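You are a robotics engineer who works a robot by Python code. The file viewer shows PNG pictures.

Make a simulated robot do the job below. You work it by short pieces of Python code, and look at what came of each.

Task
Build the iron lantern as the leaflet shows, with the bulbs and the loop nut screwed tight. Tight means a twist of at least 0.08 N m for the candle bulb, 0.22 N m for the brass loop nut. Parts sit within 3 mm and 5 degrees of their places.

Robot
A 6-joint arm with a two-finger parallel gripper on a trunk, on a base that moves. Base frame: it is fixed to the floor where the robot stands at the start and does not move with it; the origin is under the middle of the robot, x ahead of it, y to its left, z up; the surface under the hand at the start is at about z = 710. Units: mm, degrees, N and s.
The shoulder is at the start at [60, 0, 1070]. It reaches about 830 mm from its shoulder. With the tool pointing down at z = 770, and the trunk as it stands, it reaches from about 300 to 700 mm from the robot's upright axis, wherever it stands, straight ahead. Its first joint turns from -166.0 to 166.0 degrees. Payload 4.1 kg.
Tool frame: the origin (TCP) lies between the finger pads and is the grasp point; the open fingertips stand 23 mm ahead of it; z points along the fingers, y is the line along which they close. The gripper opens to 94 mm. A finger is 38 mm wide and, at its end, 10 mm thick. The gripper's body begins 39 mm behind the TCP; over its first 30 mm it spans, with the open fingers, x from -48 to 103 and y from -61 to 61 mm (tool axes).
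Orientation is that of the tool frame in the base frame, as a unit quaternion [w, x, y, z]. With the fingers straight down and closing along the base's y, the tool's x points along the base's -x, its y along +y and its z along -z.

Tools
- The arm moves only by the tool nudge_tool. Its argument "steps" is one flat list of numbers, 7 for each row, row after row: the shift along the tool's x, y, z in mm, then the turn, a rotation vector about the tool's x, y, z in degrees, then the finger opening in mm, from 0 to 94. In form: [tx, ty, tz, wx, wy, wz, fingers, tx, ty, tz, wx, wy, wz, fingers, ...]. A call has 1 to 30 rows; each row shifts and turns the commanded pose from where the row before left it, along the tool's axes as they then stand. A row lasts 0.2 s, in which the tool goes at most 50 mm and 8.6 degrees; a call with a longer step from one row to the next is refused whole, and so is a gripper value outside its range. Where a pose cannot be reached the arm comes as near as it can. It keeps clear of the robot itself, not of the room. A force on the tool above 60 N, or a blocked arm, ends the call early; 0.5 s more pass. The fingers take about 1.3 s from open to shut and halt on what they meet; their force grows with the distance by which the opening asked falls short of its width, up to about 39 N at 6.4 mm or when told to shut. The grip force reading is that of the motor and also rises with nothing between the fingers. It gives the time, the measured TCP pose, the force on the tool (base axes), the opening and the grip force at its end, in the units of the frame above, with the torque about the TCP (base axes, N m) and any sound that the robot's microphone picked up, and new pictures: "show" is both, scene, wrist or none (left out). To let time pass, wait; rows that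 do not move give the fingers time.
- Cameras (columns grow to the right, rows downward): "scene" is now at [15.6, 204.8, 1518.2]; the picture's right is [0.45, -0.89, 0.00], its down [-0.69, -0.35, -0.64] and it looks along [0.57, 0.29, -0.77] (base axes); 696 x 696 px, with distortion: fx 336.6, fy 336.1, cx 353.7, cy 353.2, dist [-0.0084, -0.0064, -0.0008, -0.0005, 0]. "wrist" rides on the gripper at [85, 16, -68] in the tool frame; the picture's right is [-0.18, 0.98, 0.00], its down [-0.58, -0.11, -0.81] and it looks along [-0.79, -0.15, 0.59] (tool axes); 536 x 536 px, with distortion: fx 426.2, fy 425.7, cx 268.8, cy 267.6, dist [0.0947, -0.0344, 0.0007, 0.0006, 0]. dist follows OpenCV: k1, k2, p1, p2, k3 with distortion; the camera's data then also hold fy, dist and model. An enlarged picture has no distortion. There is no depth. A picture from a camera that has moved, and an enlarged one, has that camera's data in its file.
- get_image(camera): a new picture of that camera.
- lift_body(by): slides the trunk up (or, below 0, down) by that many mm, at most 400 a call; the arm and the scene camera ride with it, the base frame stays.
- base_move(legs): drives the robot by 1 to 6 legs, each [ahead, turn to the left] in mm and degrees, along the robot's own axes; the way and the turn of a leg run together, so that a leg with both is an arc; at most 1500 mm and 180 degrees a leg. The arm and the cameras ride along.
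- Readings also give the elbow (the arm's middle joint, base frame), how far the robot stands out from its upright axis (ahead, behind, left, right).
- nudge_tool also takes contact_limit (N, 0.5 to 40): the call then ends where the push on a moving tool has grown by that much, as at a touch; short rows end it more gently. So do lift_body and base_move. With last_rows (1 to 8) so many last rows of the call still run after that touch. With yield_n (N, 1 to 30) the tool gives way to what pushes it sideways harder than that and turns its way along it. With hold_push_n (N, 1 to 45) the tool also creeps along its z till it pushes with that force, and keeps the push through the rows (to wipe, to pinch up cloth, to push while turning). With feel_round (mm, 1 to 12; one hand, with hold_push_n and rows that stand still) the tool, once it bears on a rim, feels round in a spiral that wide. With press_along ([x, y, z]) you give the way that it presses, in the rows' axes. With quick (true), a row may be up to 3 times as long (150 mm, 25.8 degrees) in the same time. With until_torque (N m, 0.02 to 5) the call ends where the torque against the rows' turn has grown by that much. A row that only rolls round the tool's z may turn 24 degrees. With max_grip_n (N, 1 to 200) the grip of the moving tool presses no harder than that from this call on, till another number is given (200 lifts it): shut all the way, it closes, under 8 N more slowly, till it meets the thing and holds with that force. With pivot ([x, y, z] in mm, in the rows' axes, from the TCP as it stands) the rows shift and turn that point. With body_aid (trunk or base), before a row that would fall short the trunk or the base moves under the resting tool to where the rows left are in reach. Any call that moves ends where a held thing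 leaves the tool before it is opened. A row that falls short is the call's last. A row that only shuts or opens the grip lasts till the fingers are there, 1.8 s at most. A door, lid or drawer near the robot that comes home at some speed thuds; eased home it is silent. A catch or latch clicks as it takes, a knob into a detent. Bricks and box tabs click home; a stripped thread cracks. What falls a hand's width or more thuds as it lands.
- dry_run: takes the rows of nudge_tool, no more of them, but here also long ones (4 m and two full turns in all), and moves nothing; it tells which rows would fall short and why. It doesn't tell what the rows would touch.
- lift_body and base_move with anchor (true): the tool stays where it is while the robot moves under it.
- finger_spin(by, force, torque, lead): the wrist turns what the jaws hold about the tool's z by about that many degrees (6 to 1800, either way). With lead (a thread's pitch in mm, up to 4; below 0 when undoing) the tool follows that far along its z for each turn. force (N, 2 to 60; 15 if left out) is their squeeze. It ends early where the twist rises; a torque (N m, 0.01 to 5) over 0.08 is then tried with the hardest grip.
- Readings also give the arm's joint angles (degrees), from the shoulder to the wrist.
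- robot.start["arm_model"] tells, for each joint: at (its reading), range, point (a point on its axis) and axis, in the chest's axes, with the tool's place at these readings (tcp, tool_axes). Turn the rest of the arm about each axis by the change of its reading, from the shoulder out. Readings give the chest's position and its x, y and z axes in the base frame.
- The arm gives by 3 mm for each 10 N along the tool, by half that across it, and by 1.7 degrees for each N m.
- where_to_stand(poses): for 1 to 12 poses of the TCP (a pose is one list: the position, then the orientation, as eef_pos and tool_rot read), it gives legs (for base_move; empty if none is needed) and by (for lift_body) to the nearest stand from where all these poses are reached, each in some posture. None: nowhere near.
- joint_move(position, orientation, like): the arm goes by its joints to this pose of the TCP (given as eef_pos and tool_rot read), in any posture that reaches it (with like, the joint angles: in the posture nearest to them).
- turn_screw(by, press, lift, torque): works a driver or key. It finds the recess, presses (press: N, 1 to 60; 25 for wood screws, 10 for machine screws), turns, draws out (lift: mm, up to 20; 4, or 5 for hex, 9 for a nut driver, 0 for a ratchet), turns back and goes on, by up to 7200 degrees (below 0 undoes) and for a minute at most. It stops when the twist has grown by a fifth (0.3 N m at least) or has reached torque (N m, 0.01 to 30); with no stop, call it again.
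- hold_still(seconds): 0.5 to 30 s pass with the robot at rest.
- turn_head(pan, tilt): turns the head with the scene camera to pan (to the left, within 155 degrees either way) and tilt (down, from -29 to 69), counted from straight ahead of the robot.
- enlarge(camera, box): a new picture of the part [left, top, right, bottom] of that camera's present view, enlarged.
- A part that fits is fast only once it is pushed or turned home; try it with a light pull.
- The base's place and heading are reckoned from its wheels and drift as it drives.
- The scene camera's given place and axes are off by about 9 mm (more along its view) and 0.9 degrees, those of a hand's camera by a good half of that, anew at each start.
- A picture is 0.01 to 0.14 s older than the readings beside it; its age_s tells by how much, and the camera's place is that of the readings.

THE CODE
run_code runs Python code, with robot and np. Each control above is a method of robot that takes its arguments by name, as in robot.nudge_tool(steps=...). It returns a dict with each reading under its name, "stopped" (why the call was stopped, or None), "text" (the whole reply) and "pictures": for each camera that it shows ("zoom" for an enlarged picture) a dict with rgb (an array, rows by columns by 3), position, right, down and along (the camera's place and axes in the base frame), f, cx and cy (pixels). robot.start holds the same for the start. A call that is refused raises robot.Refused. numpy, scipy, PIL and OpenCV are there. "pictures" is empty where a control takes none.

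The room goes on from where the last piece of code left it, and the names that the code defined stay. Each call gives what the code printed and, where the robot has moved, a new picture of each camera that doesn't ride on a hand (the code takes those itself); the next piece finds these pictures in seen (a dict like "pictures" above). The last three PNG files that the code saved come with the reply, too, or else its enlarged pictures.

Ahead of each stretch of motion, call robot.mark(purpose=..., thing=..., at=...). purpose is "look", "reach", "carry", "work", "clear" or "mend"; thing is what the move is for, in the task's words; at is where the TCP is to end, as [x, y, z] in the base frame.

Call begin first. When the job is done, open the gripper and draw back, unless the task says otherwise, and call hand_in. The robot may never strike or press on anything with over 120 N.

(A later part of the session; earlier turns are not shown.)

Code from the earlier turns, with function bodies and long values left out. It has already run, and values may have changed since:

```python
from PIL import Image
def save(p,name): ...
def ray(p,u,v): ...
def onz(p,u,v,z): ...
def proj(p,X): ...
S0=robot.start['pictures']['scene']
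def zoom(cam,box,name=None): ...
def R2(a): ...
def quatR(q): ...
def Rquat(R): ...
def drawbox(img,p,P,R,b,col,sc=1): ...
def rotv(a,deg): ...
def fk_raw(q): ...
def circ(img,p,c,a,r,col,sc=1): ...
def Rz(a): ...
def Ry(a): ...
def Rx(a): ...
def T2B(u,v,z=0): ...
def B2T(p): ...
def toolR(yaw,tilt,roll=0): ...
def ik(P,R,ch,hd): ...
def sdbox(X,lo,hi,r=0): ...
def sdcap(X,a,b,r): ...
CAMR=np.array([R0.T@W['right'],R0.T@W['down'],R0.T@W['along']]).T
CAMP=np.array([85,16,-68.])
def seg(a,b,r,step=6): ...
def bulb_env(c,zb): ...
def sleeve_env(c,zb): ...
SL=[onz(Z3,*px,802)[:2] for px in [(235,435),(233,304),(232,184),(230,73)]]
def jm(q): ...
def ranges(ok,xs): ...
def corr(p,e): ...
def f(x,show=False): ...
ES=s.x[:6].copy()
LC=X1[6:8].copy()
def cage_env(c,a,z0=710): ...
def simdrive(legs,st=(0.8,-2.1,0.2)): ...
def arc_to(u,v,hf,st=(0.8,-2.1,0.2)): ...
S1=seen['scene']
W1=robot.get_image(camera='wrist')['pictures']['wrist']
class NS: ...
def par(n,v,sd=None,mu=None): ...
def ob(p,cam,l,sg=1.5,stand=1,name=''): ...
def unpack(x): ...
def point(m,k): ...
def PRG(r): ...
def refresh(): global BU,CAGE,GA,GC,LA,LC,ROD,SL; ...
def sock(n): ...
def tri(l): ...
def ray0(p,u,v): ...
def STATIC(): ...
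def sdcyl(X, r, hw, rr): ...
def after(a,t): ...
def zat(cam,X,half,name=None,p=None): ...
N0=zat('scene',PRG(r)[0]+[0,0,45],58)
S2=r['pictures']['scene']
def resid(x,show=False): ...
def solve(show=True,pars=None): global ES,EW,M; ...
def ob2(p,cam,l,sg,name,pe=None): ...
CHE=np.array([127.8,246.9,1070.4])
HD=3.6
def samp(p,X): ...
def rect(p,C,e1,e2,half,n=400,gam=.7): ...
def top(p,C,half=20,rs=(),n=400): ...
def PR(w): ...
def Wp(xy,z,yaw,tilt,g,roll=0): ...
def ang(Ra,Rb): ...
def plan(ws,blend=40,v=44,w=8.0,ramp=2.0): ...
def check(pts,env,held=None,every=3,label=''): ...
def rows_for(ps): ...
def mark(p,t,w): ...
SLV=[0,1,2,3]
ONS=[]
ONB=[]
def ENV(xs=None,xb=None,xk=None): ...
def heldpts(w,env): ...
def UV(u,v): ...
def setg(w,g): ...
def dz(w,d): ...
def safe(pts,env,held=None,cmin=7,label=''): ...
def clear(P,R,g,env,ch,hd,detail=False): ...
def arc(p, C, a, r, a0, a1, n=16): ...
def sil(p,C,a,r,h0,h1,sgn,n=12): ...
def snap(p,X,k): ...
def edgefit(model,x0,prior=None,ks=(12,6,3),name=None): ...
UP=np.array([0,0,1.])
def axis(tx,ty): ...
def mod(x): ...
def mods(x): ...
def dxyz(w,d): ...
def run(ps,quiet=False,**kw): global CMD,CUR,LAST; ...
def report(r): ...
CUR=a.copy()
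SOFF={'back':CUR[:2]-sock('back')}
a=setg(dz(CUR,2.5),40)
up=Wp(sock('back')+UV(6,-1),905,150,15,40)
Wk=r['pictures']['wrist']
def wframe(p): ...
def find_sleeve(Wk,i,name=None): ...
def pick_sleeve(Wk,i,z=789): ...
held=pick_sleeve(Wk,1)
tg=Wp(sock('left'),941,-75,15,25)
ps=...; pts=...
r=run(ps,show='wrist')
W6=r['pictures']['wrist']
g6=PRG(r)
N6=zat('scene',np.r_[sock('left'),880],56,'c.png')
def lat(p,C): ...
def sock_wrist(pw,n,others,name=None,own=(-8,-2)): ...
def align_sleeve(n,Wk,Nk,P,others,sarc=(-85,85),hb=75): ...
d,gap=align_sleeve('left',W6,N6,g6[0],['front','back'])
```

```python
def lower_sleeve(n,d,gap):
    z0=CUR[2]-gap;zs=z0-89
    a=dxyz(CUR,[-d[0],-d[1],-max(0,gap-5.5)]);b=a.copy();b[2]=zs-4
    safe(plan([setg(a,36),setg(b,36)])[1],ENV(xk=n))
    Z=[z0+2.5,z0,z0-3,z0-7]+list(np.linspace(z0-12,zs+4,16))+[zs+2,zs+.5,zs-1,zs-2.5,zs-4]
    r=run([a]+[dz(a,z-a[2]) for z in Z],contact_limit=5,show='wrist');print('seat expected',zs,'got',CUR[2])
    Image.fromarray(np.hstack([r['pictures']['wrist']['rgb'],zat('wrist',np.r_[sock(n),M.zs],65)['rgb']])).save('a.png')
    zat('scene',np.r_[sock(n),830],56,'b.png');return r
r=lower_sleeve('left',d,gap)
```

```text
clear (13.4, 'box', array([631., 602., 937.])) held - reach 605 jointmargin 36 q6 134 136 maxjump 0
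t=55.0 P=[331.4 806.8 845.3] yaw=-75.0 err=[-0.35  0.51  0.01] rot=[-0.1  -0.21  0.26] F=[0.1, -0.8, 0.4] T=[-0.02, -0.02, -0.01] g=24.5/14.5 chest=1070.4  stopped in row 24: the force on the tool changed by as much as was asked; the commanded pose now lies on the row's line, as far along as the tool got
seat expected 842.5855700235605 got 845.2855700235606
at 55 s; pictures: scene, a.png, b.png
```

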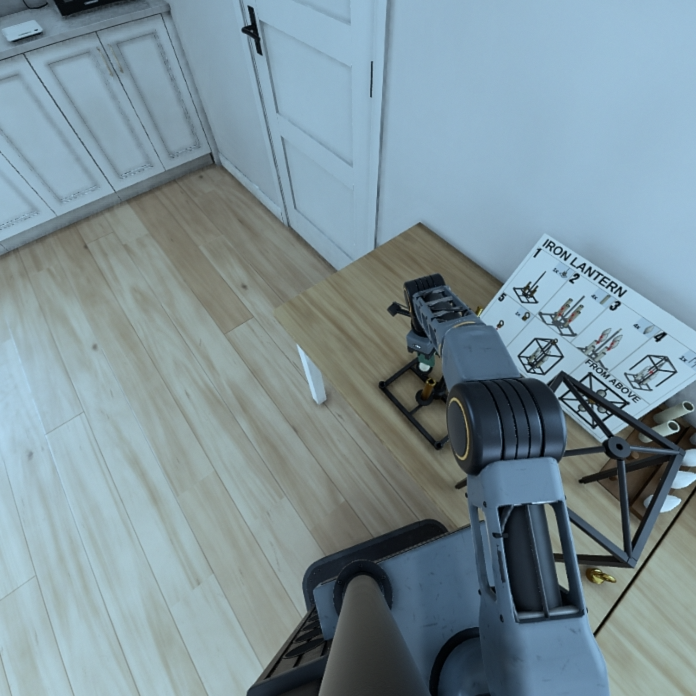

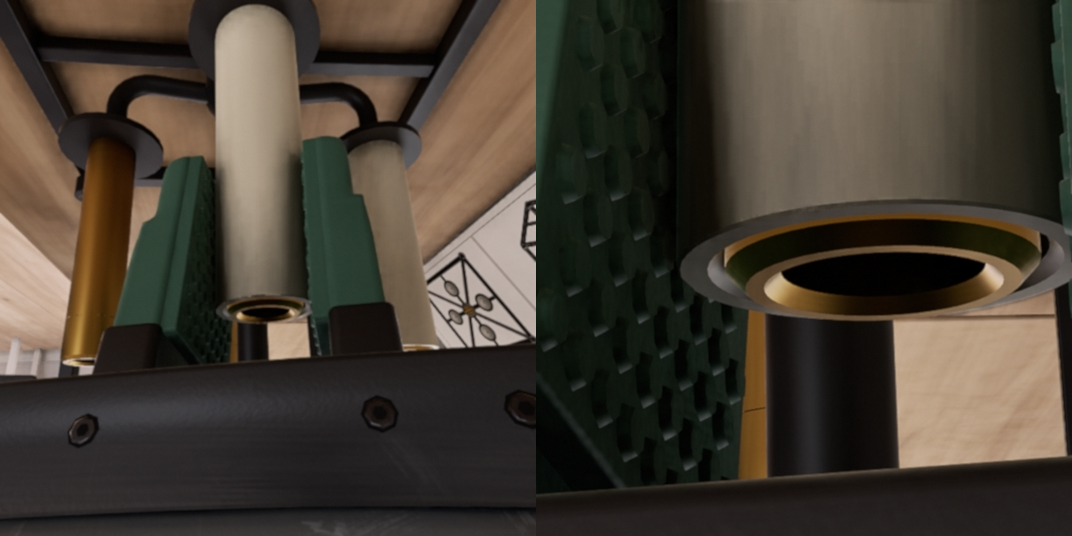

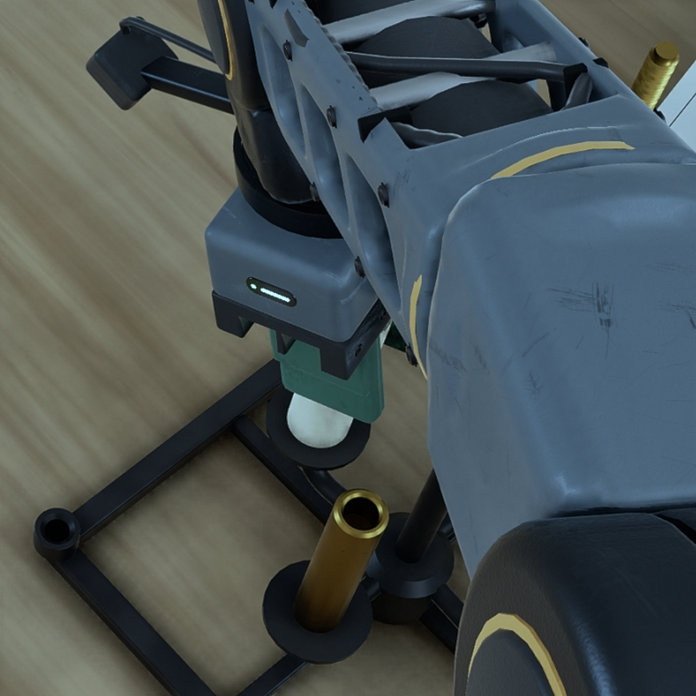

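```python
ONS.append('left');SOFF['left']=CUR[:2]-sock('left');print(SOFF)
def scan(xy,zs,yaws,ths,g,env,label):
    for th in ths:
        o=[]
        for yw in yaws:
            cs=[clear(*PR(Wp(xy,z,yw,th,g)),g,env,CHE,HD) for z in zs];c=min(cs,key=lambda t:t[0])
            o.append(f"{yw}:{c[0]:.0f}{c[1][:3]}/{max(t[3] for t in cs):.0f}/{min(jm(t[2]) for t in cs):.0f}")
        print(label,th,' '.join(o))
scan(SL[2],(790,810,840,880),(-5,0,5,15,25,35,45),(15,18,20,25),42,ENV(xs=2),'s2')
scan(sock('right'),(846,870,895,920,943),(30,40,50,60,70),(15,18,20,25),38,ENV(xk='right'),'right')
SLV.remove(2)
scan(SL[3],(795,810,840,880),(0,5,10,15,20,25),(38,40,42,45),42,ENV(xs=3),'s3')
SLV.insert(0,2)
scan(sock('front'),(851,870,895,920,948),(-50,-40,-30,-20,-10,0,10,20),(40,45),38,ENV(xk='front'),'front')
```

```text
{'back': array([3.06, 1.06]), 'left': array([1.87, 1.7 ])}
s2 15 -5:2bod/621/43 0:4bod/621/43 5:3bod/621/43 15:3bod/622/43 25:2bod/625/42 35:4bod/630/41 45:7bod/635/38
s2 18 -5:2bod/613/45 0:4bod/612/45 5:4bod/613/45 15:3bod/615/45 25:4bod/618/44 35:5bod/623/42 45:5cam/630/40
s2 20 -5:2bod/607/46 0:4bod/607/46 5:4bod/607/46 15:3bod/609/46 25:5bod/614/45 35:6bod/619/43 45:4cam/627/41
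s2 25 -5:2bod/594/48 0:4bod/594/48 5:4bod/595/48 15:4bod/597/48 25:6bod/602/47 35:9bod/610/45 45:-0cam/619/43
right 15 30:5bod/445/39 40:12bod/444/39 50:15box/444/39 60:12box/446/40 70:2cam/449/40
right 18 30:7bod/437/37 40:14fin/436/37 50:16fin/436/37 60:14cam/438/38 70:2cam/442/39
right 20 30:9bod/432/36 40:14fin/430/36 50:15fin/430/36 60:14cam/433/36 70:2cam/437/37
right 25 30:13bod/419/33 40:13fin/417/32 50:14fin/417/32 60:4wri/420/33 70:-2wri/426/34
s3 38 0:4bod/634/37 5:6bod/635/36 10:8bod/636/36 15:10bod/639/35 20:10elb/642/32 25:11elb/646/27
s3 40 0:4bod/630/38 5:6bod/631/37 10:8bod/633/37 15:10bod/635/36 20:12bod/639/34 25:13bod/643/31
s3 42 0:4bod/627/38 5:6bod/627/38 10:8bod/629/38 15:10bod/632/37 20:12bod/636/35 25:14bod/640/33
s3 45 0:4bod/622/39 5:6bod/622/39 10:9bod/624/38 15:11bod/627/38 20:12bod/631/36 25:14bod/636/35
front 40 -50:12fin/534/33 -40:12fin/516/35 -30:15fin/496/37 -20:19fin/477/38 -10:24fin/458/38 0:29fin/439/37 10:24fin/423/33 20:20fin/408/28
front 45 -50:12fin/540/31 -40:12fin/520/33 -30:15fin/500/34 -20:19fin/478/34 -10:24fin/457/32 0:28fin/437/30 10:24fin/418/25 20:19fin/402/19
at 55 s; pictures: none, as the robot has not moved
```

```python
def rayS(p,u,v,st,cam='s'):
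    o,d=ray(corr(p,ES if cam=='s' else EW),u,v)
    if st==2: return o,d
    dr=M.dr if st==0 else M.dr1;Ri=Rz(-dr[3]);return Ri@(o-dr[:3]-[111,242,0])+[111,242,0],Ri@d
LT,e_=tri([rayS(S0,357.3,238,0),rayS(W1,259,360,1,'w'),rayS(N0,37,239,2)]);print(B2T(LT),e_)
LT2,e_=tri([rayS(S0,218,236.7,0),rayS(S1,269,224,1),rayS(S2,545,233,2)]);print(B2T(LT2),e_)
ed=(LT2-LT)*[1,1,0];ed/=np.linalg.norm(ed)
LEAF=np.vstack([seg(np.r_[M.t1,M.zT]+ed*s_,LT+ed*s_,1.5,5) for s_ in [1.5,6,13]+list(range(25,426,16))])
scan(SL[2],(790,810,845),(0,25,30,35,40),(20,),42,ENV(xs=2),'s2')
up=Wp(sock('left')+UV(-2,8),905,-75,15,40)
ps,pts=plan([setg(CUR,40),up,Wp(UV(580,620),1060,-68,15,40),Wp(UV(540,490),1085,-45,15,42),Wp(UV(640,270),1115,-10,18,42),Wp(UV(835,115),1060,30,20,42),Wp(SL[2]+UV(-28,-22),915,35,20,42),Wp(SL[2]+UV(-1,-2),845,35,20,42)],blend=[30,60,70,100,80,35])
safe(pts,ENV(xk='left'));print(len(ps))
mark('clear','candle sleeve',up)
run([setg(CUR,42)],quiet=True)
mark('reach','candle sleeve',Wp(SL[2],790,0,0,0))
ps[:,6]=42
r=run(ps,show='wrist');Wk=r['pictures']['wrist']
print(find_sleeve(Wk,2,'a.png'))
Nk=zat('scene',np.r_[LC,790],62,'b.png')
```

```text
[990.25 201.67 974.76] [0.15, 1.28, 1.14]
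[995.16 621.96 972.28] [0.27, 1.37, 1.17]
s2 20 0:10bod/607/46 25:10bod/614/45 30:10bod/616/44 35:12bod/619/43 40:12cam/623/42
 clear (13.5, 'box', array([631., 602., 845.])) held - reach 611 jointmargin 30 q6 136 -51 maxjump 9
26
t=61.3 P=[791.  508.6 844.4] yaw=35.0 err=[-0.19  1.37 -0.6 ] rot=[-0.16 -0.07 -0.01] F=[-0.6, -0.2, 0.4] T=[-0.01, -0.03, -0.03] g=42.2/0.1 chest=1070.4  
sleeve 2 offset [ 0.06  0.16 -0.33] 0.2498290226805811
[2.75 0.58]
at 61 s; pictures: scene, a.png, b.png
```

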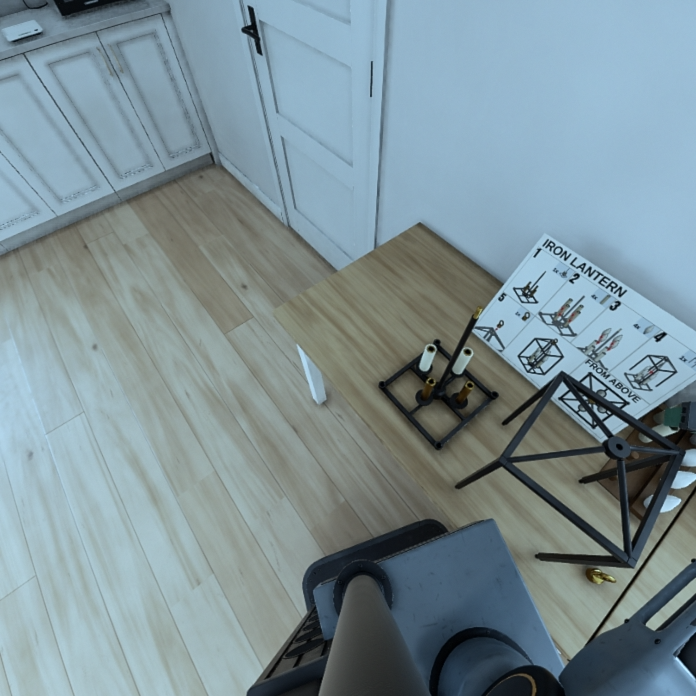

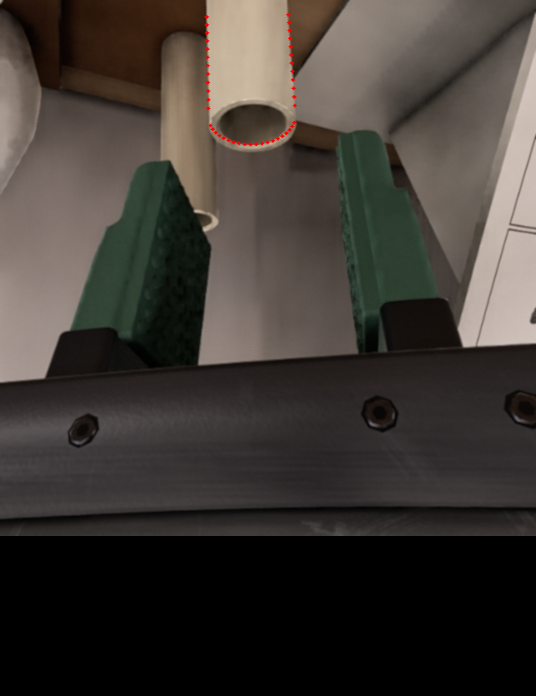

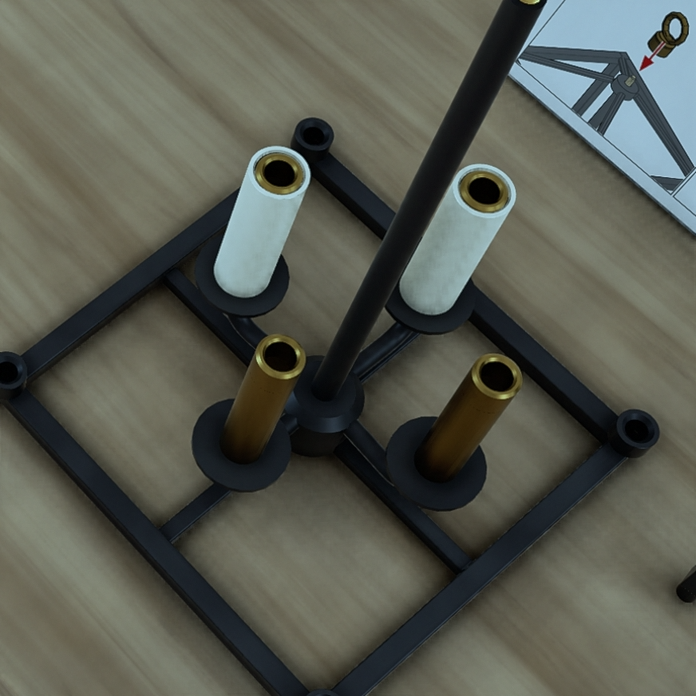

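```python
held=pick_sleeve(Wk,2,z=788)
tg=Wp(sock('right')+[1.5,1],941,50,20,25)
ps,pts=plan([setg(CUR,25),Wp(CUR[:2]+UV(-1,-2),815,35,20,25),Wp(SL[2]+UV(-40,-20),920,35,20,25),Wp(UV(815,135),1130,38,20,25),Wp(UV(690,330),1155,45,20,25),Wp(sock('right')+UV(-6,-6),1105,50,20,25),tg],blend=[12,50,90,90,70])
safe(pts[12:],ENV(xk='right'),held)
ps[:,6]=0;print(len(ps))
mark('carry','candle sleeve',Wp(sock('right'),845,0,0,0))
r=run(ps,show='wrist');W6=r['pictures']['wrist'];g6=PRG(r);save(W6,'a.png')
N6=zat('scene',np.r_[sock('right'),880],56,'c.png')
```

```text
sleeve 2 offset [ 0.06  0.16 -0.33] 0.2498290226805811
shift [2.75 0.58]
 clear (11.0, 'body', array([932., 141., 788.])) held - reach 622 jointmargin 42 q6 -51 -52 maxjump 0
t=62.8 P=[794.7 508.8 788.2] yaw=35.0 err=[0.76 0.99 0.2 ] rot=[-0.09 -0.14 -0.18] F=[0.2, 0.6, 0.4] T=[-0.04, 0.02, 0.03] g=42.2/0.1 chest=1070.4  
t=64.3 P=[794.2 508.3 787.8] yaw=35.0 err=[ 0.26  0.49 -0.2 ] rot=[-0.03 -0.15  0.25] F=[0.3, -0.8, 0.1] T=[-0.01, 0.03, 0.05] g=23.5/15.2 chest=1070.4 {'mean force': [-0.09, 0.02, 0.28]} 
 clear (17.8, 'box', array([631., 485., 941.])) held (34.6, array([931., 139., 809.])) reach 617 jointmargin 36 q6 -52 -14 maxjump 3
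23
t=69.5 P=[377.8 699.8 939.9] yaw=50.0 err=[-0.96  0.02 -1.1 ] rot=[-0.    0.08  0.08] F=[-0.6, -0.4, 0.5] T=[0.01, -0.01, -0.03] g=23.5/15.0 chest=1070.4
at 69 s; pictures: scene, a.png, c.png
```

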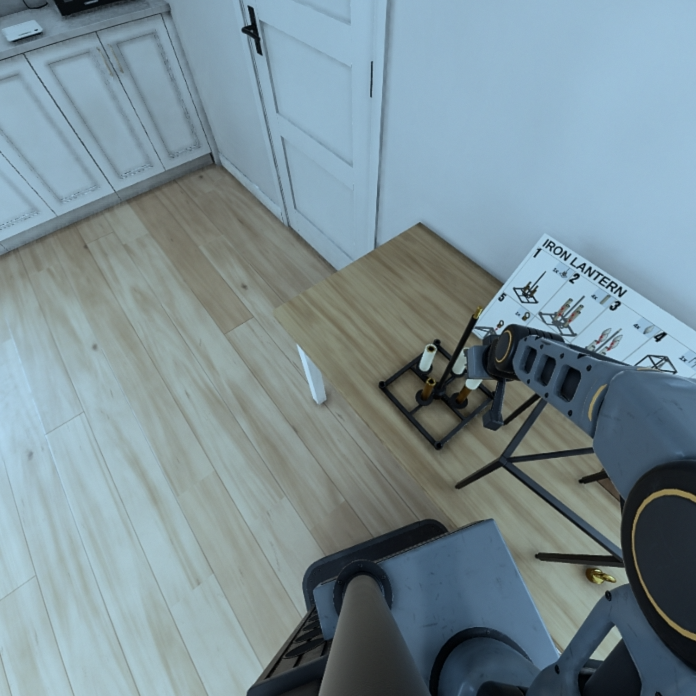

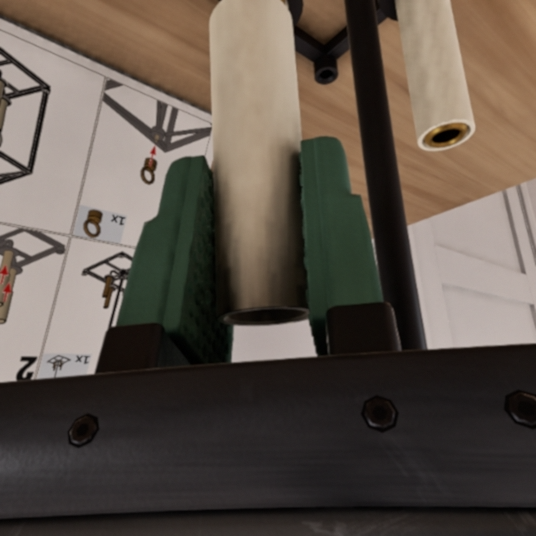

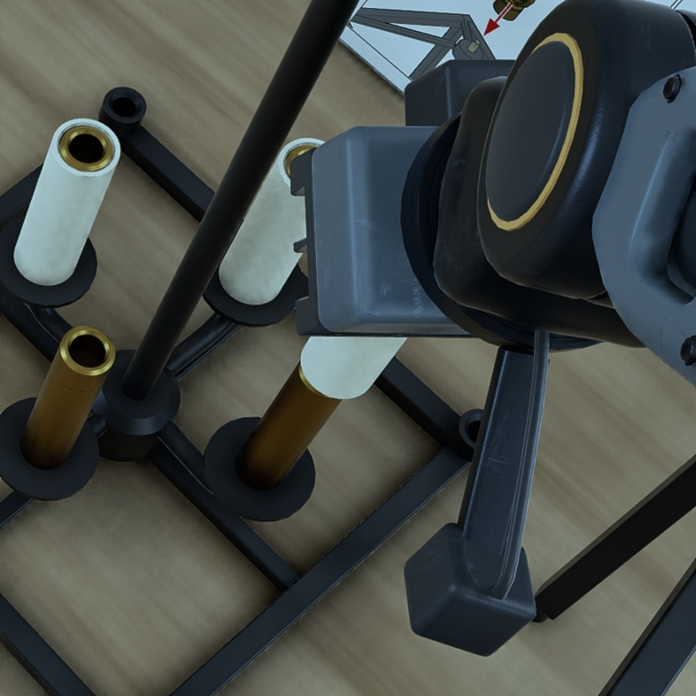

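```python
import os
def join(names,out='a.png'):
    Image.fromarray(np.hstack([np.array(Image.open(n)) for n in names])).save(out)
    for n in names: os.remove(n)
n='right';pw,pn=corr(W6,EW),corr(N6,ES);S=np.r_[sock(n),M.zs]
def mod(x):
    C=x[:3];a=axis(*x[3:5])
    return [(pw,arc(pw,C,a,12.5,-85,85,40)),(pw,sil(pw,C,a,12.5,3,45,1)),(pw,sil(pw,C,a,12.5,3,35,-1)),(pw,arc(pw,C+87.8*a,a,12.5,120,240))]
xw,e,sd=edgefit(mod,[*wframe(W6)[0][:2],g6[0][2]-73,0,0],[3,3,3,2,2],ks=(9,5,3,2),name='t1.png');print('sleeve by wrist',xw[:3]-S,xw[3:],round(e,2),sd)
def mods(x):
    C=np.r_[sock('left'),M.zs]+x[:3];K=np.r_[LC,M.zs]+x[:3]
    return [(pw,sil(pw,C,UP,12.5,-60,-4,1)),(pw,sil(pw,C,UP,12.5,-60,-4,-1)),(pw,arc(pw,C-[0,0,1.5],UP,12.5,100,260)),(pw,sil(pw,K,UP,6,-40,40,1)),(pw,sil(pw,K,UP,6,-40,90,-1))]
ow,e,sd=edgefit(mods,[0,0,0],[3,3,2],ks=(7,4,2),name='t2.png');print('lantern by wrist',ow,e,sd,'rel',xw[:3]-S-ow)
def scene_off(n,pn,gap,init,r_=12.5,rs=9.25,sarc=(-85,85),name='t3.png'):
    S=np.r_[sock(n),M.zs]
    def modn(x):
        C=np.r_[x[:2],M.zs+gap];K=np.r_[sock(n)+x[2]*lat(pn,S)[0],M.zs]
        return [(pn,arc(pn,C,UP,r_,*sarc,24)),(pn,sil(pn,K,UP,rs,-60,-25,1)),(pn,sil(pn,K,UP,rs,-60,-25,-1))]
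    xn,e,sd=edgefit(modn,[*(sock(n)+init),0],[3,3,1],ks=(10,5,3),name=name);dn=xn[:2]-sock(n)-xn[2]*lat(pn,S)[0]
    print('scene: gap',gap,'offset',dn,'socket shift',round(xn[2],2),round(e,2));return dn
for gp in (7,8,9): dn=scene_off(n,pn,gp,[2,1])
join(['t1.png','t2.png','t3.png'])
```

```text
sleeve by wrist [-0.22 -0.14 10.04] [0.19 1.03] 0.13 [0.13 0.2  0.09 0.56 1.05]
lantern by wrist [-0.39  3.63 -0.37] 0.523296944586502 [0.09 0.71 0.44] rel [ 0.16 -3.77 10.41]
scene: gap 7 offset [ 1.59 -0.82] socket shift 0.11 0.25
scene: gap 8 offset [ 1.13 -1.14] socket shift 0.11 0.25
scene: gap 9 offset [ 0.68 -1.48] socket shift 0.11 0.25
at 69 s; pictures: a.png
```

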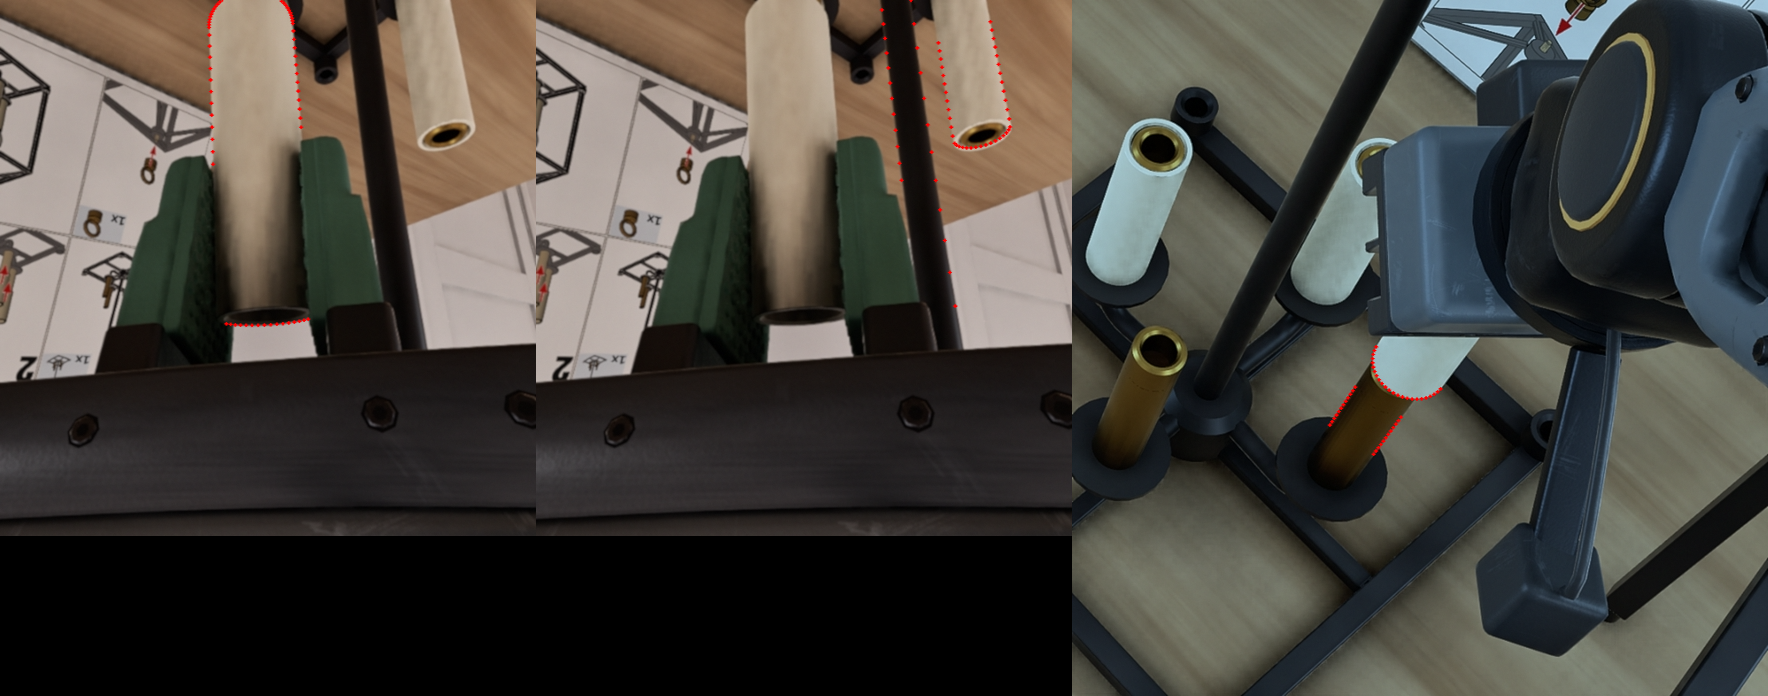

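```python
r=lower_sleeve('right',np.array([1.1,-1.3]),8)
```

```text
clear (13.4, 'finger', array([630., 487., 867.])) held - reach 434 jointmargin 36 q6 -14 -23 maxjump 2
t=71.7 P=[376.9 701.1 917.6] yaw=50.0 err=[-0.76  0.02  0.01] rot=[-0.    0.08  0.08] F=[-0.2, -0.2, -0.2] T=[-0.02, 0.02, 0.01] g=23.5/15.6 chest=1070.4  stopped in row 9: the force on the tool changed by as much as was asked; the commanded pose now lies on the row's line, as far along as the tool got
seat expected 844.0 got 917.5933333333334
at 72 s; pictures: scene, a.png, b.png
```

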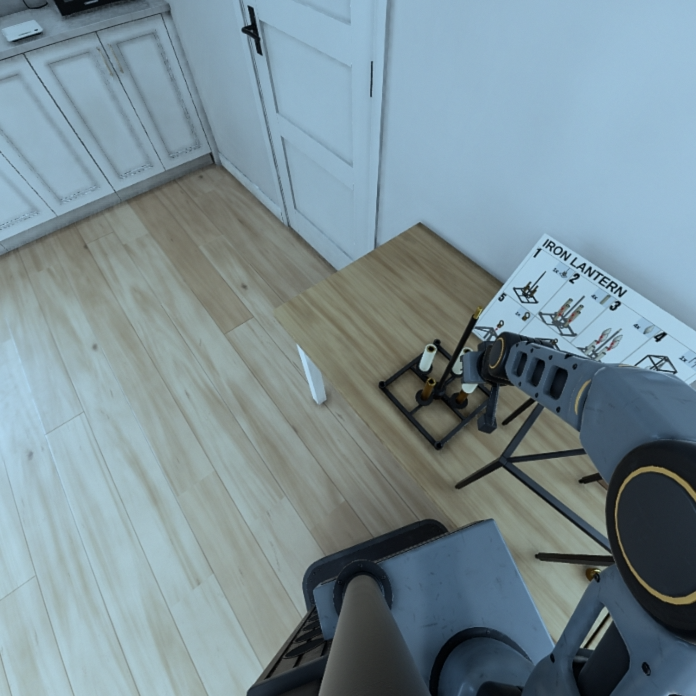

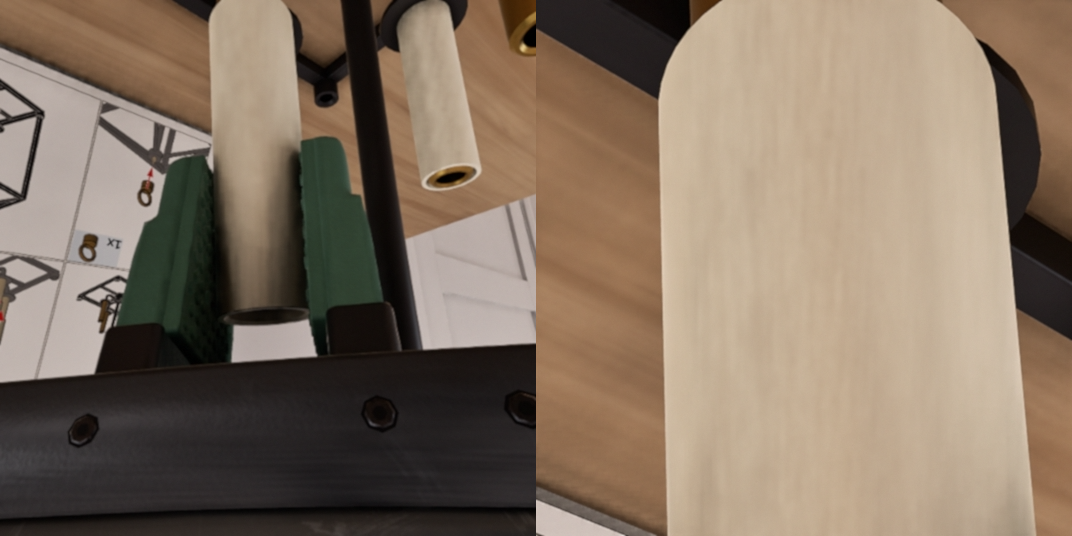

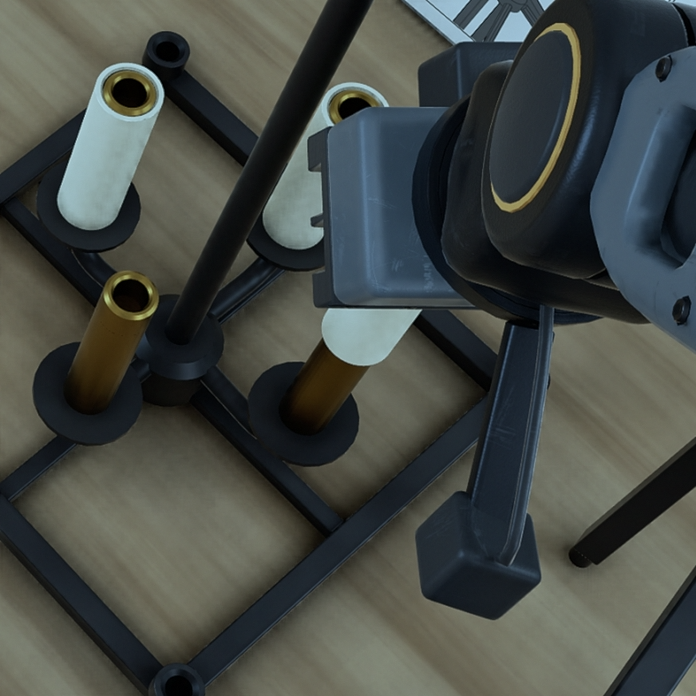

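```python
print({k:round(v) for k,v in clear(*PR(CUR),24,ENV(xk='right'),CHE,HD,True)[0].items()})
W7=r['pictures']['wrist'];N7=zat('scene',np.r_[sock(n),830],40);pn=corr(N7,ES);pw=corr(W7,EW)
print('cam moved',W7['position']-W6['position'])
for gp in (-16,-15,-14): dn=scene_off(n,pn,gp,[0,0])
xw,e,sd=edgefit(mod,[*wframe(W7)[0][:2],CUR[2]-73,0,0],[3,3,3,2,2],ks=(9,5,3,2),name='t1.png');print('sleeve by wrist',xw[:3]-S,xw[3:],round(e,2),sd)
def mods(x):
    C=np.r_[sock('left'),M.zs]+x[:3];K=np.r_[LC,M.zs]+x[:3];F=np.r_[sock('front'),M.zs]+x[:3]
    return [(pw,sil(pw,C,UP,12.5,-60,-4,1)),(pw,sil(pw,C,UP,12.5,-60,-4,-1)),(pw,arc(pw,C-[0,0,1.5],UP,12.5,100,260)),(pw,sil(pw,K,UP,6,-40,40,1)),(pw,sil(pw,K,UP,6,-40,70,-1)),(pw,sil(pw,F,UP,9.25,-20,-3,1))]
ow,e,sd=edgefit(mods,[0,0,0],[3,3,2],ks=(7,4,2),name='t2.png');print('lantern by wrist',ow,e,sd,'rel',xw[:3]-S-ow)
join(['t1.png','t2.png','t3.png'])
zat('scene',np.r_[sock(n)+UV(-40,-90),990],70,'b.png');zoom('wrist',[195,0,315,120],'c.png')
```

```text
{'body': 21, 'finger': 17, 'flange': 36, 'cam': 35, 'bracket': 42, 'wrist': 39, 'fore': 94, 'elbow': 217, 'upper': 197, 'box': 16}
cam moved [ -1.3   1.9 -22.2]
scene: gap -16 offset [0.65 1.21] socket shift -0.1 0.23
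scene: gap -15 offset [0.21 0.9 ] socket shift -0.1 0.17
scene: gap -14 offset [-0.22  0.59] socket shift -0.1 0.21
sleeve by wrist [ -1.56   1.43 -12.34] [0.12 1.13] 0.2 [0.12 0.2  0.09 0.55 1.02]
lantern by wrist [-0.74  2.17  0.88] 0.4411533923107884 [0.06 0.46 0.29] rel [ -0.82  -0.74 -13.22]
at 72 s; pictures: a.png, b.png, c.png
```

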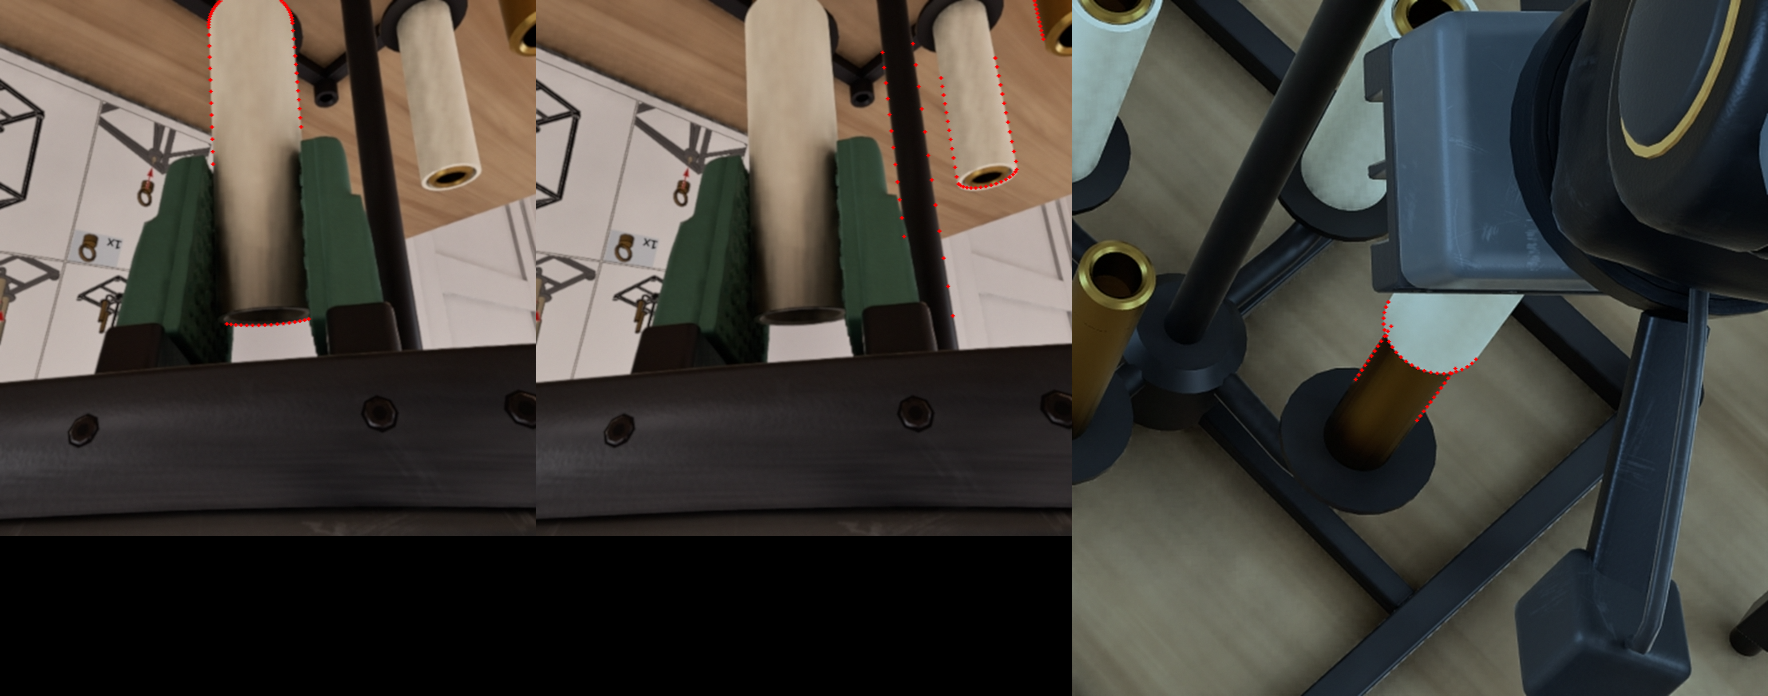

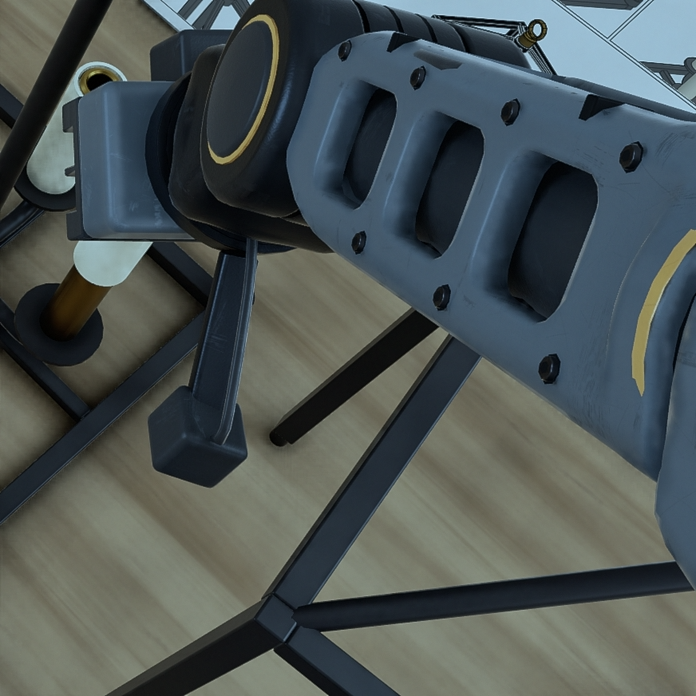

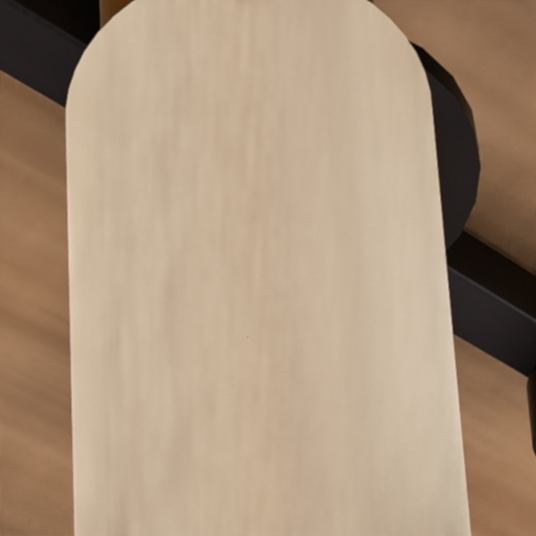

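```python
a=dxyz(CUR,[0.4,-0.75,0]);zs=844
Z=[a[2]-2,a[2]-5]+list(np.linspace(a[2]-10,zs+4,13))+[zs+2,zs+.5,zs-1,zs-2.5,zs-4]
r=run([a]+[dz(a,z-a[2]) for z in Z],contact_limit=5,show='wrist')
Image.fromarray(np.hstack([r['pictures']['wrist']['rgb'],zat('wrist',np.r_[sock(n),M.zs],65)['rgb']])).save('a.png')
zat('scene',np.r_[sock(n),830],56,'b.png')
```

```text
t=76.5 P=[377.4 700.7 844.7] yaw=50.0 err=[-0.66  0.37  0.01] rot=[-0.    0.08  0.08] F=[0.2, -0.2, 0.7] T=[0.01, 0.02, 0.01] g=23.5/15.1 chest=1070.3  stopped in row 21: the force on the tool changed by as much as was asked; the commanded pose now lies on the row's line, as far along as the tool got
at 77 s; pictures: scene, a.png, b.png
```

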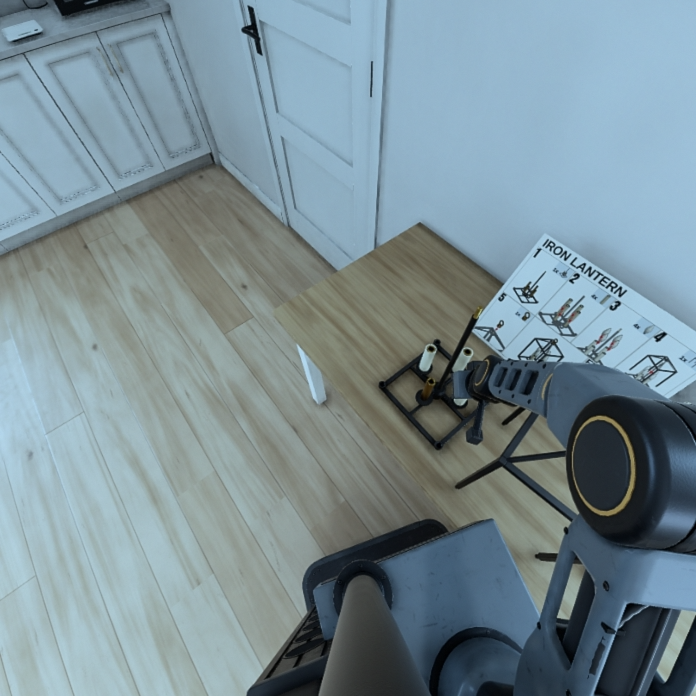

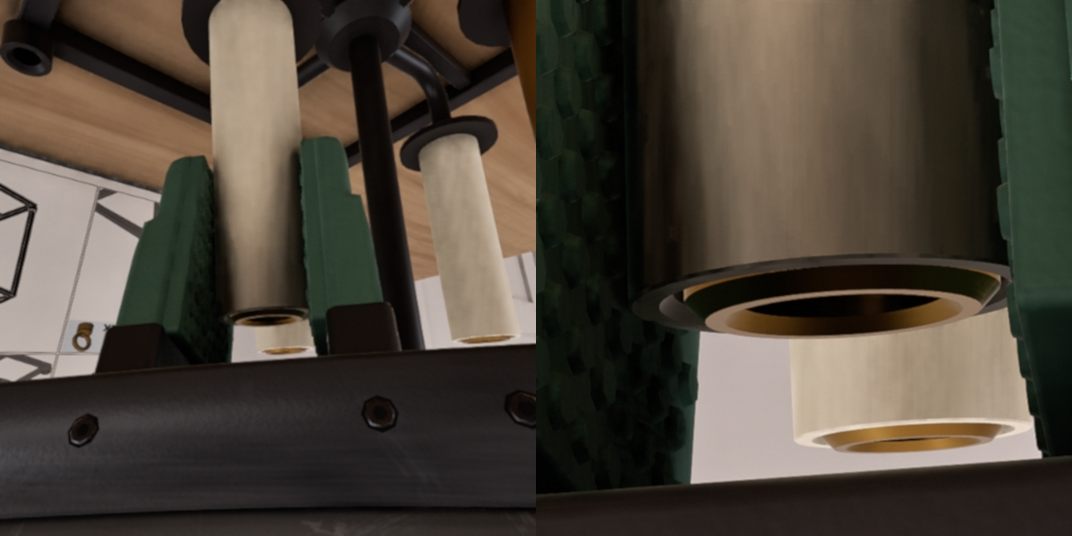

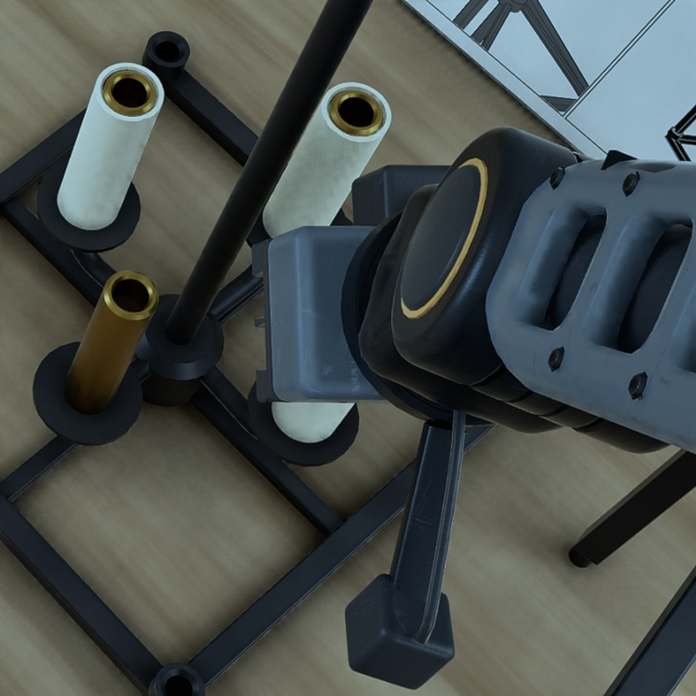

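```python
ONS.append('right');SOFF['right']=CUR[:2]-sock('right');print(SOFF)
scan(SL[3],(792,810,840),(5,10,15,20),(40,42),42,ENV(xs=3),'s3')
def dirv(yw): return UV(np.cos(np.radians(yw)),np.sin(np.radians(yw)))
up=Wp(sock('right')+UV(-3,-2),905,50,20,40)
ps,pts=plan([setg(CUR,40),up,Wp(sock('right')+UV(-8,-8),1070,48,20,40),Wp(UV(700,320),1110,35,27,42),Wp(UV(850,120),1040,18,36,42),Wp(SL[3]+UV(-75,-32),880,15,42,42),Wp(SL[3]-42*dirv(15),812,15,42,42)],blend=[30,60,100,90,40])
safe(pts,ENV(xk='right'));print(len(ps))
print(robot.dry_run(steps=[float(x) for x in rows_for(np.vstack([ps,Wp(SL[3],792,15,42,42)])).ravel()])['text'])
mark('clear','candle sleeve',up)
run([setg(CUR,42)],quiet=True)
mark('reach','candle sleeve',Wp(SL[3],792,0,0,0))
ps[:,6]=42
r=run(ps,show='wrist');Wk=r['pictures']['wrist'];save(Wk,'b.png')
print(r['joint angles'],ik(*PRG(r)[:2],CHE,HD),B2T(r['elbow']))
print(find_sleeve(Wk,3,'a.png'),42*dirv(15))
```

```text
{'back': array([3.06, 1.06]), 'left': array([1.87, 1.7 ]), 'right': array([0.8 , 1.55])}
s3 40 5:13elb/632/37 10:12elb/633/36 15:11elb/636/35 20:11elb/639/34
s3 42 5:13bod/628/38 10:14elb/630/37 15:14elb/633/36 20:14elb/636/35
 clear (11.9, 'body', array([961., 133., 812.])) held - reach 589 jointmargin 35 q6 -22 -78 maxjump 4
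22
every row is in reach
t=82.2 P=[824.3 513.1 811.8] yaw=15.0 err=[ 0.33  0.56 -0.2 ] rot=[-0.14  0.04  0.13] F=[0.4, 0.1, -0.1] T=[0.01, -0.02, -0.01] g=42.0/0.0 chest=1070.4  
[-15.4, 69.1, 0.0, 64.2, 63.9, 14.7, -78.3] (array([-15.44,  69.39,  63.53,  62.62,  14.89, -77.1 ]), np.float64(590.1496105377136)) [ 576.98  128.09 1148.8 ]
sleeve 3 offset [4.33 0.66 0.28] 0.2530197256404192
Traceback (most recent call last):
  File "code51", line 14, in <module>
    print(find_sleeve(Wk,3,'a.png'),42*dirv(15))
          ~~~~~~~~~~~^^^^^^^^^^^^^^
  File "code41", line 9, in find_sleeve
    x,e,sd=edgefit(mod,[*SL[i],803.5],[3,3,.3],ks=(7,4,2),name=name);print('sleeve',i,'offset',x-np.r_[SL[i],803.5],e);assert e<.7 and np.linalg.norm(x[:2]-SL[i])<4
                                                                                                                              ^^^^^^^^^^^^^^^^^^^^^^^^^^^^^^^^^^^^^^
AssertionError
at 82 s; pictures: scene, b.png, a.png
```

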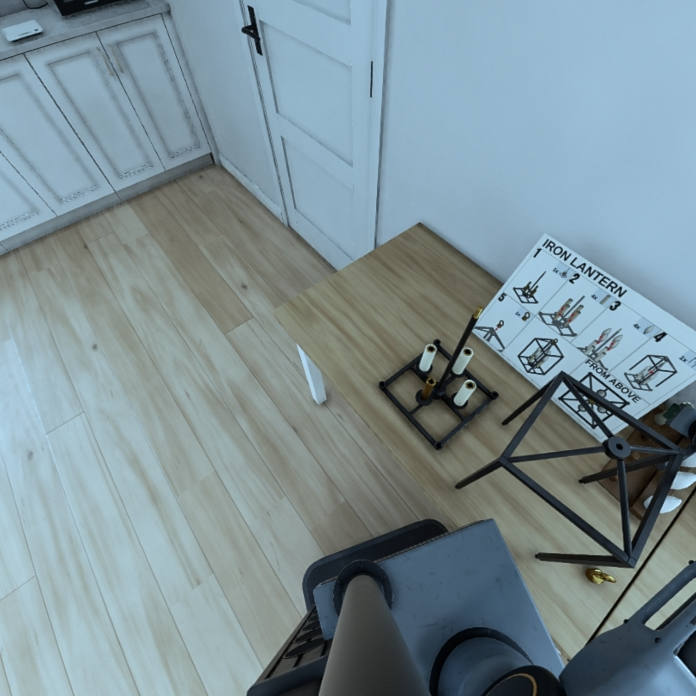

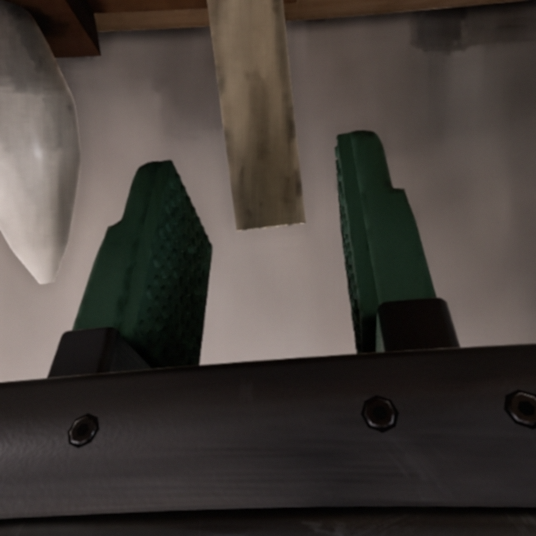

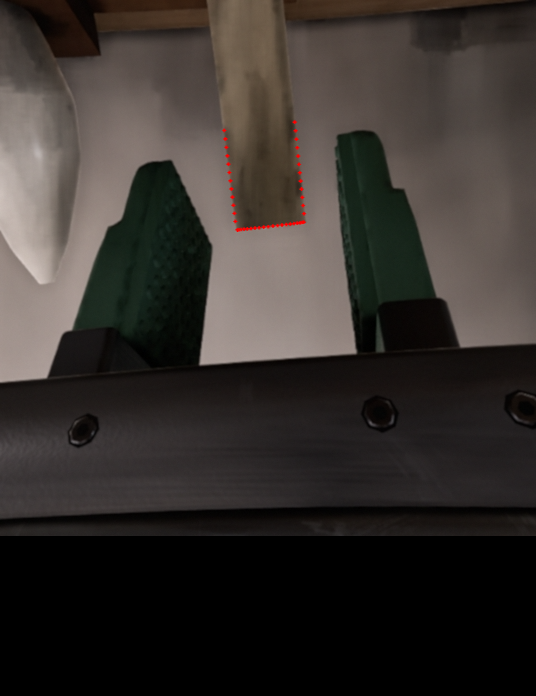

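```python
l_,f_=lat(corr(Wk,EW),np.r_[SL[3],800])
d=SL[3]+l_*(l_@[4.33,.66])-wframe(Wk)[0][:2];print(d,42*dirv(15))
pk=dxyz(CUR,[*d,0]);pk[2]=791
ps,pts=plan([CUR,pk],v=20);safe(pts,ENV(xs=3))
run(ps);r=run([setg(pk,0)],max_grip_n=15);assert 22<r['grip_width']<26.5
SLV.remove(3);held=heldpts(CUR,sleeve_env(CUR[:2],720))
tg=Wp(sock('front')+[1,1.2],944,-30,42,25)
ps,pts=plan([setg(CUR,25),Wp(CUR[:2]+UV(-4,-2),812,15,42,25),Wp(SL[3]+UV(-70,-25),890,15,42,25),Wp(UV(850,125),1130,8,42,25),Wp(UV(680,260),1165,-8,42,25),Wp(UV(560,480),1140,-26,42,25),Wp(sock('front')+UV(-6,0),1040,-30,42,25),tg],blend=[10,50,90,90,60,40])
safe(pts[12:],ENV(xk='front'),held)
print('deck',min(sdbox((np.array([PR(w)[0]+PR(w)[1]@CAMP for w in [tg,dz(tg,-50),dz(tg,-98)]])-CHE*[1,1,0])@Rz(HD),(-130,-195,820),(195,195,915)))-25,sdbox((np.array([PR(w)[0]+PR(w)[1]@[0,0,-177] for w in [dz(tg,-98)]])-CHE*[1,1,0])@Rz(HD),(-130,-195,820),(195,195,915))-50)
ps[:,6]=0;print(len(ps))
print(robot.dry_run(steps=[float(x) for x in rows_for(np.vstack([ps,setg(dz(tg,-100),0)])).ravel()])['text'])
print(np.array([ik(*PR(w),CHE,HD)[0] for w in ps]).round())
```

```text
[35.23 23.92] [32.64 26.43]
 clear (9.4, 'body', array([969., 135., 808.])) held - reach 634 jointmargin 35 q6 -78 -50 maxjump 5
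t=83.4 P=[857.8 536.8 792.3] yaw=15.0 err=[-1.4   0.34  1.3 ] rot=[-0.11  0.05  0.02] F=[-0.4, 0.2, -0.2] T=[0.02, 0.01, 0.0] g=42.0/0.0 chest=1070.4  
t=85.4 P=[857.8 537.1 792.8] yaw=15.0 err=[-1.4   0.64  1.8 ] rot=[-0.11  0.05  0.02] F=[0.1, -0.2, -0.8] T=[0.02, 0.02, -0.02] g=24.3/15.2 chest=1070.4 {'mean force': [-0.08, -0.19, 0.16]} 
 clear (15.3, 'finger', array([572., 543., 944.])) held (32.6, array([999., 139., 808.])) reach 627 jointmargin 27 q6 -52 127 maxjump 9
deck 284.32241528439187 [251.73]
26
every row is in reach
[[-16.  79.  44.  39.  20. -52.]
 [-16.  70.  57.  48.  18. -61.]
 [-15.  61.  70.  57.  16. -72.]
 [-14.  53.  79.  60.  16. -75.]
 [-14.  46.  84.  55.  16. -69.]
 [-14.  40.  88.  47.  17. -60.]
 [-14.  33.  91.  38.  19. -50.]
 [-15.  28.  93.  30.  21. -40.]
 [-16.  22.  95.  22.  23. -30.]
 [-18.  15. 100.  13.  24. -18.]
 [-22.   8. 106.   2.  24.  -3.]
 [-27.   2. 111. -11.  25.  15.]
 [-33.  -3. 116. -23.  28.  33.]
 [-40.  -6. 118. -33.  33.  49.]
 [-48.  -8. 120. -40.  40.  63.]
 [-57.  -7. 119. -44.  47.  75.]
 [-65.  -4. 118. -46.  53.  84.]
 [-72.  -1. 114. -47.  60.  92.]
 [-78.   4. 110. -46.  66.  99.]
 [-83.  10. 105. -45.  70. 105.]
 [-86.  16. 101. -45.  72. 110.]
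 [-87.  23.  97. -45.  71. 115.]
 [-87.  29.  95. -45.  69. 119.]
 [-87.  34.  95. -47.  66. 123.]
 [-87.  38.  95. -48.  63. 126.]
 [-87.  40.  95. -49.  62. 127.]]
at 85 s; pictures: scene
```

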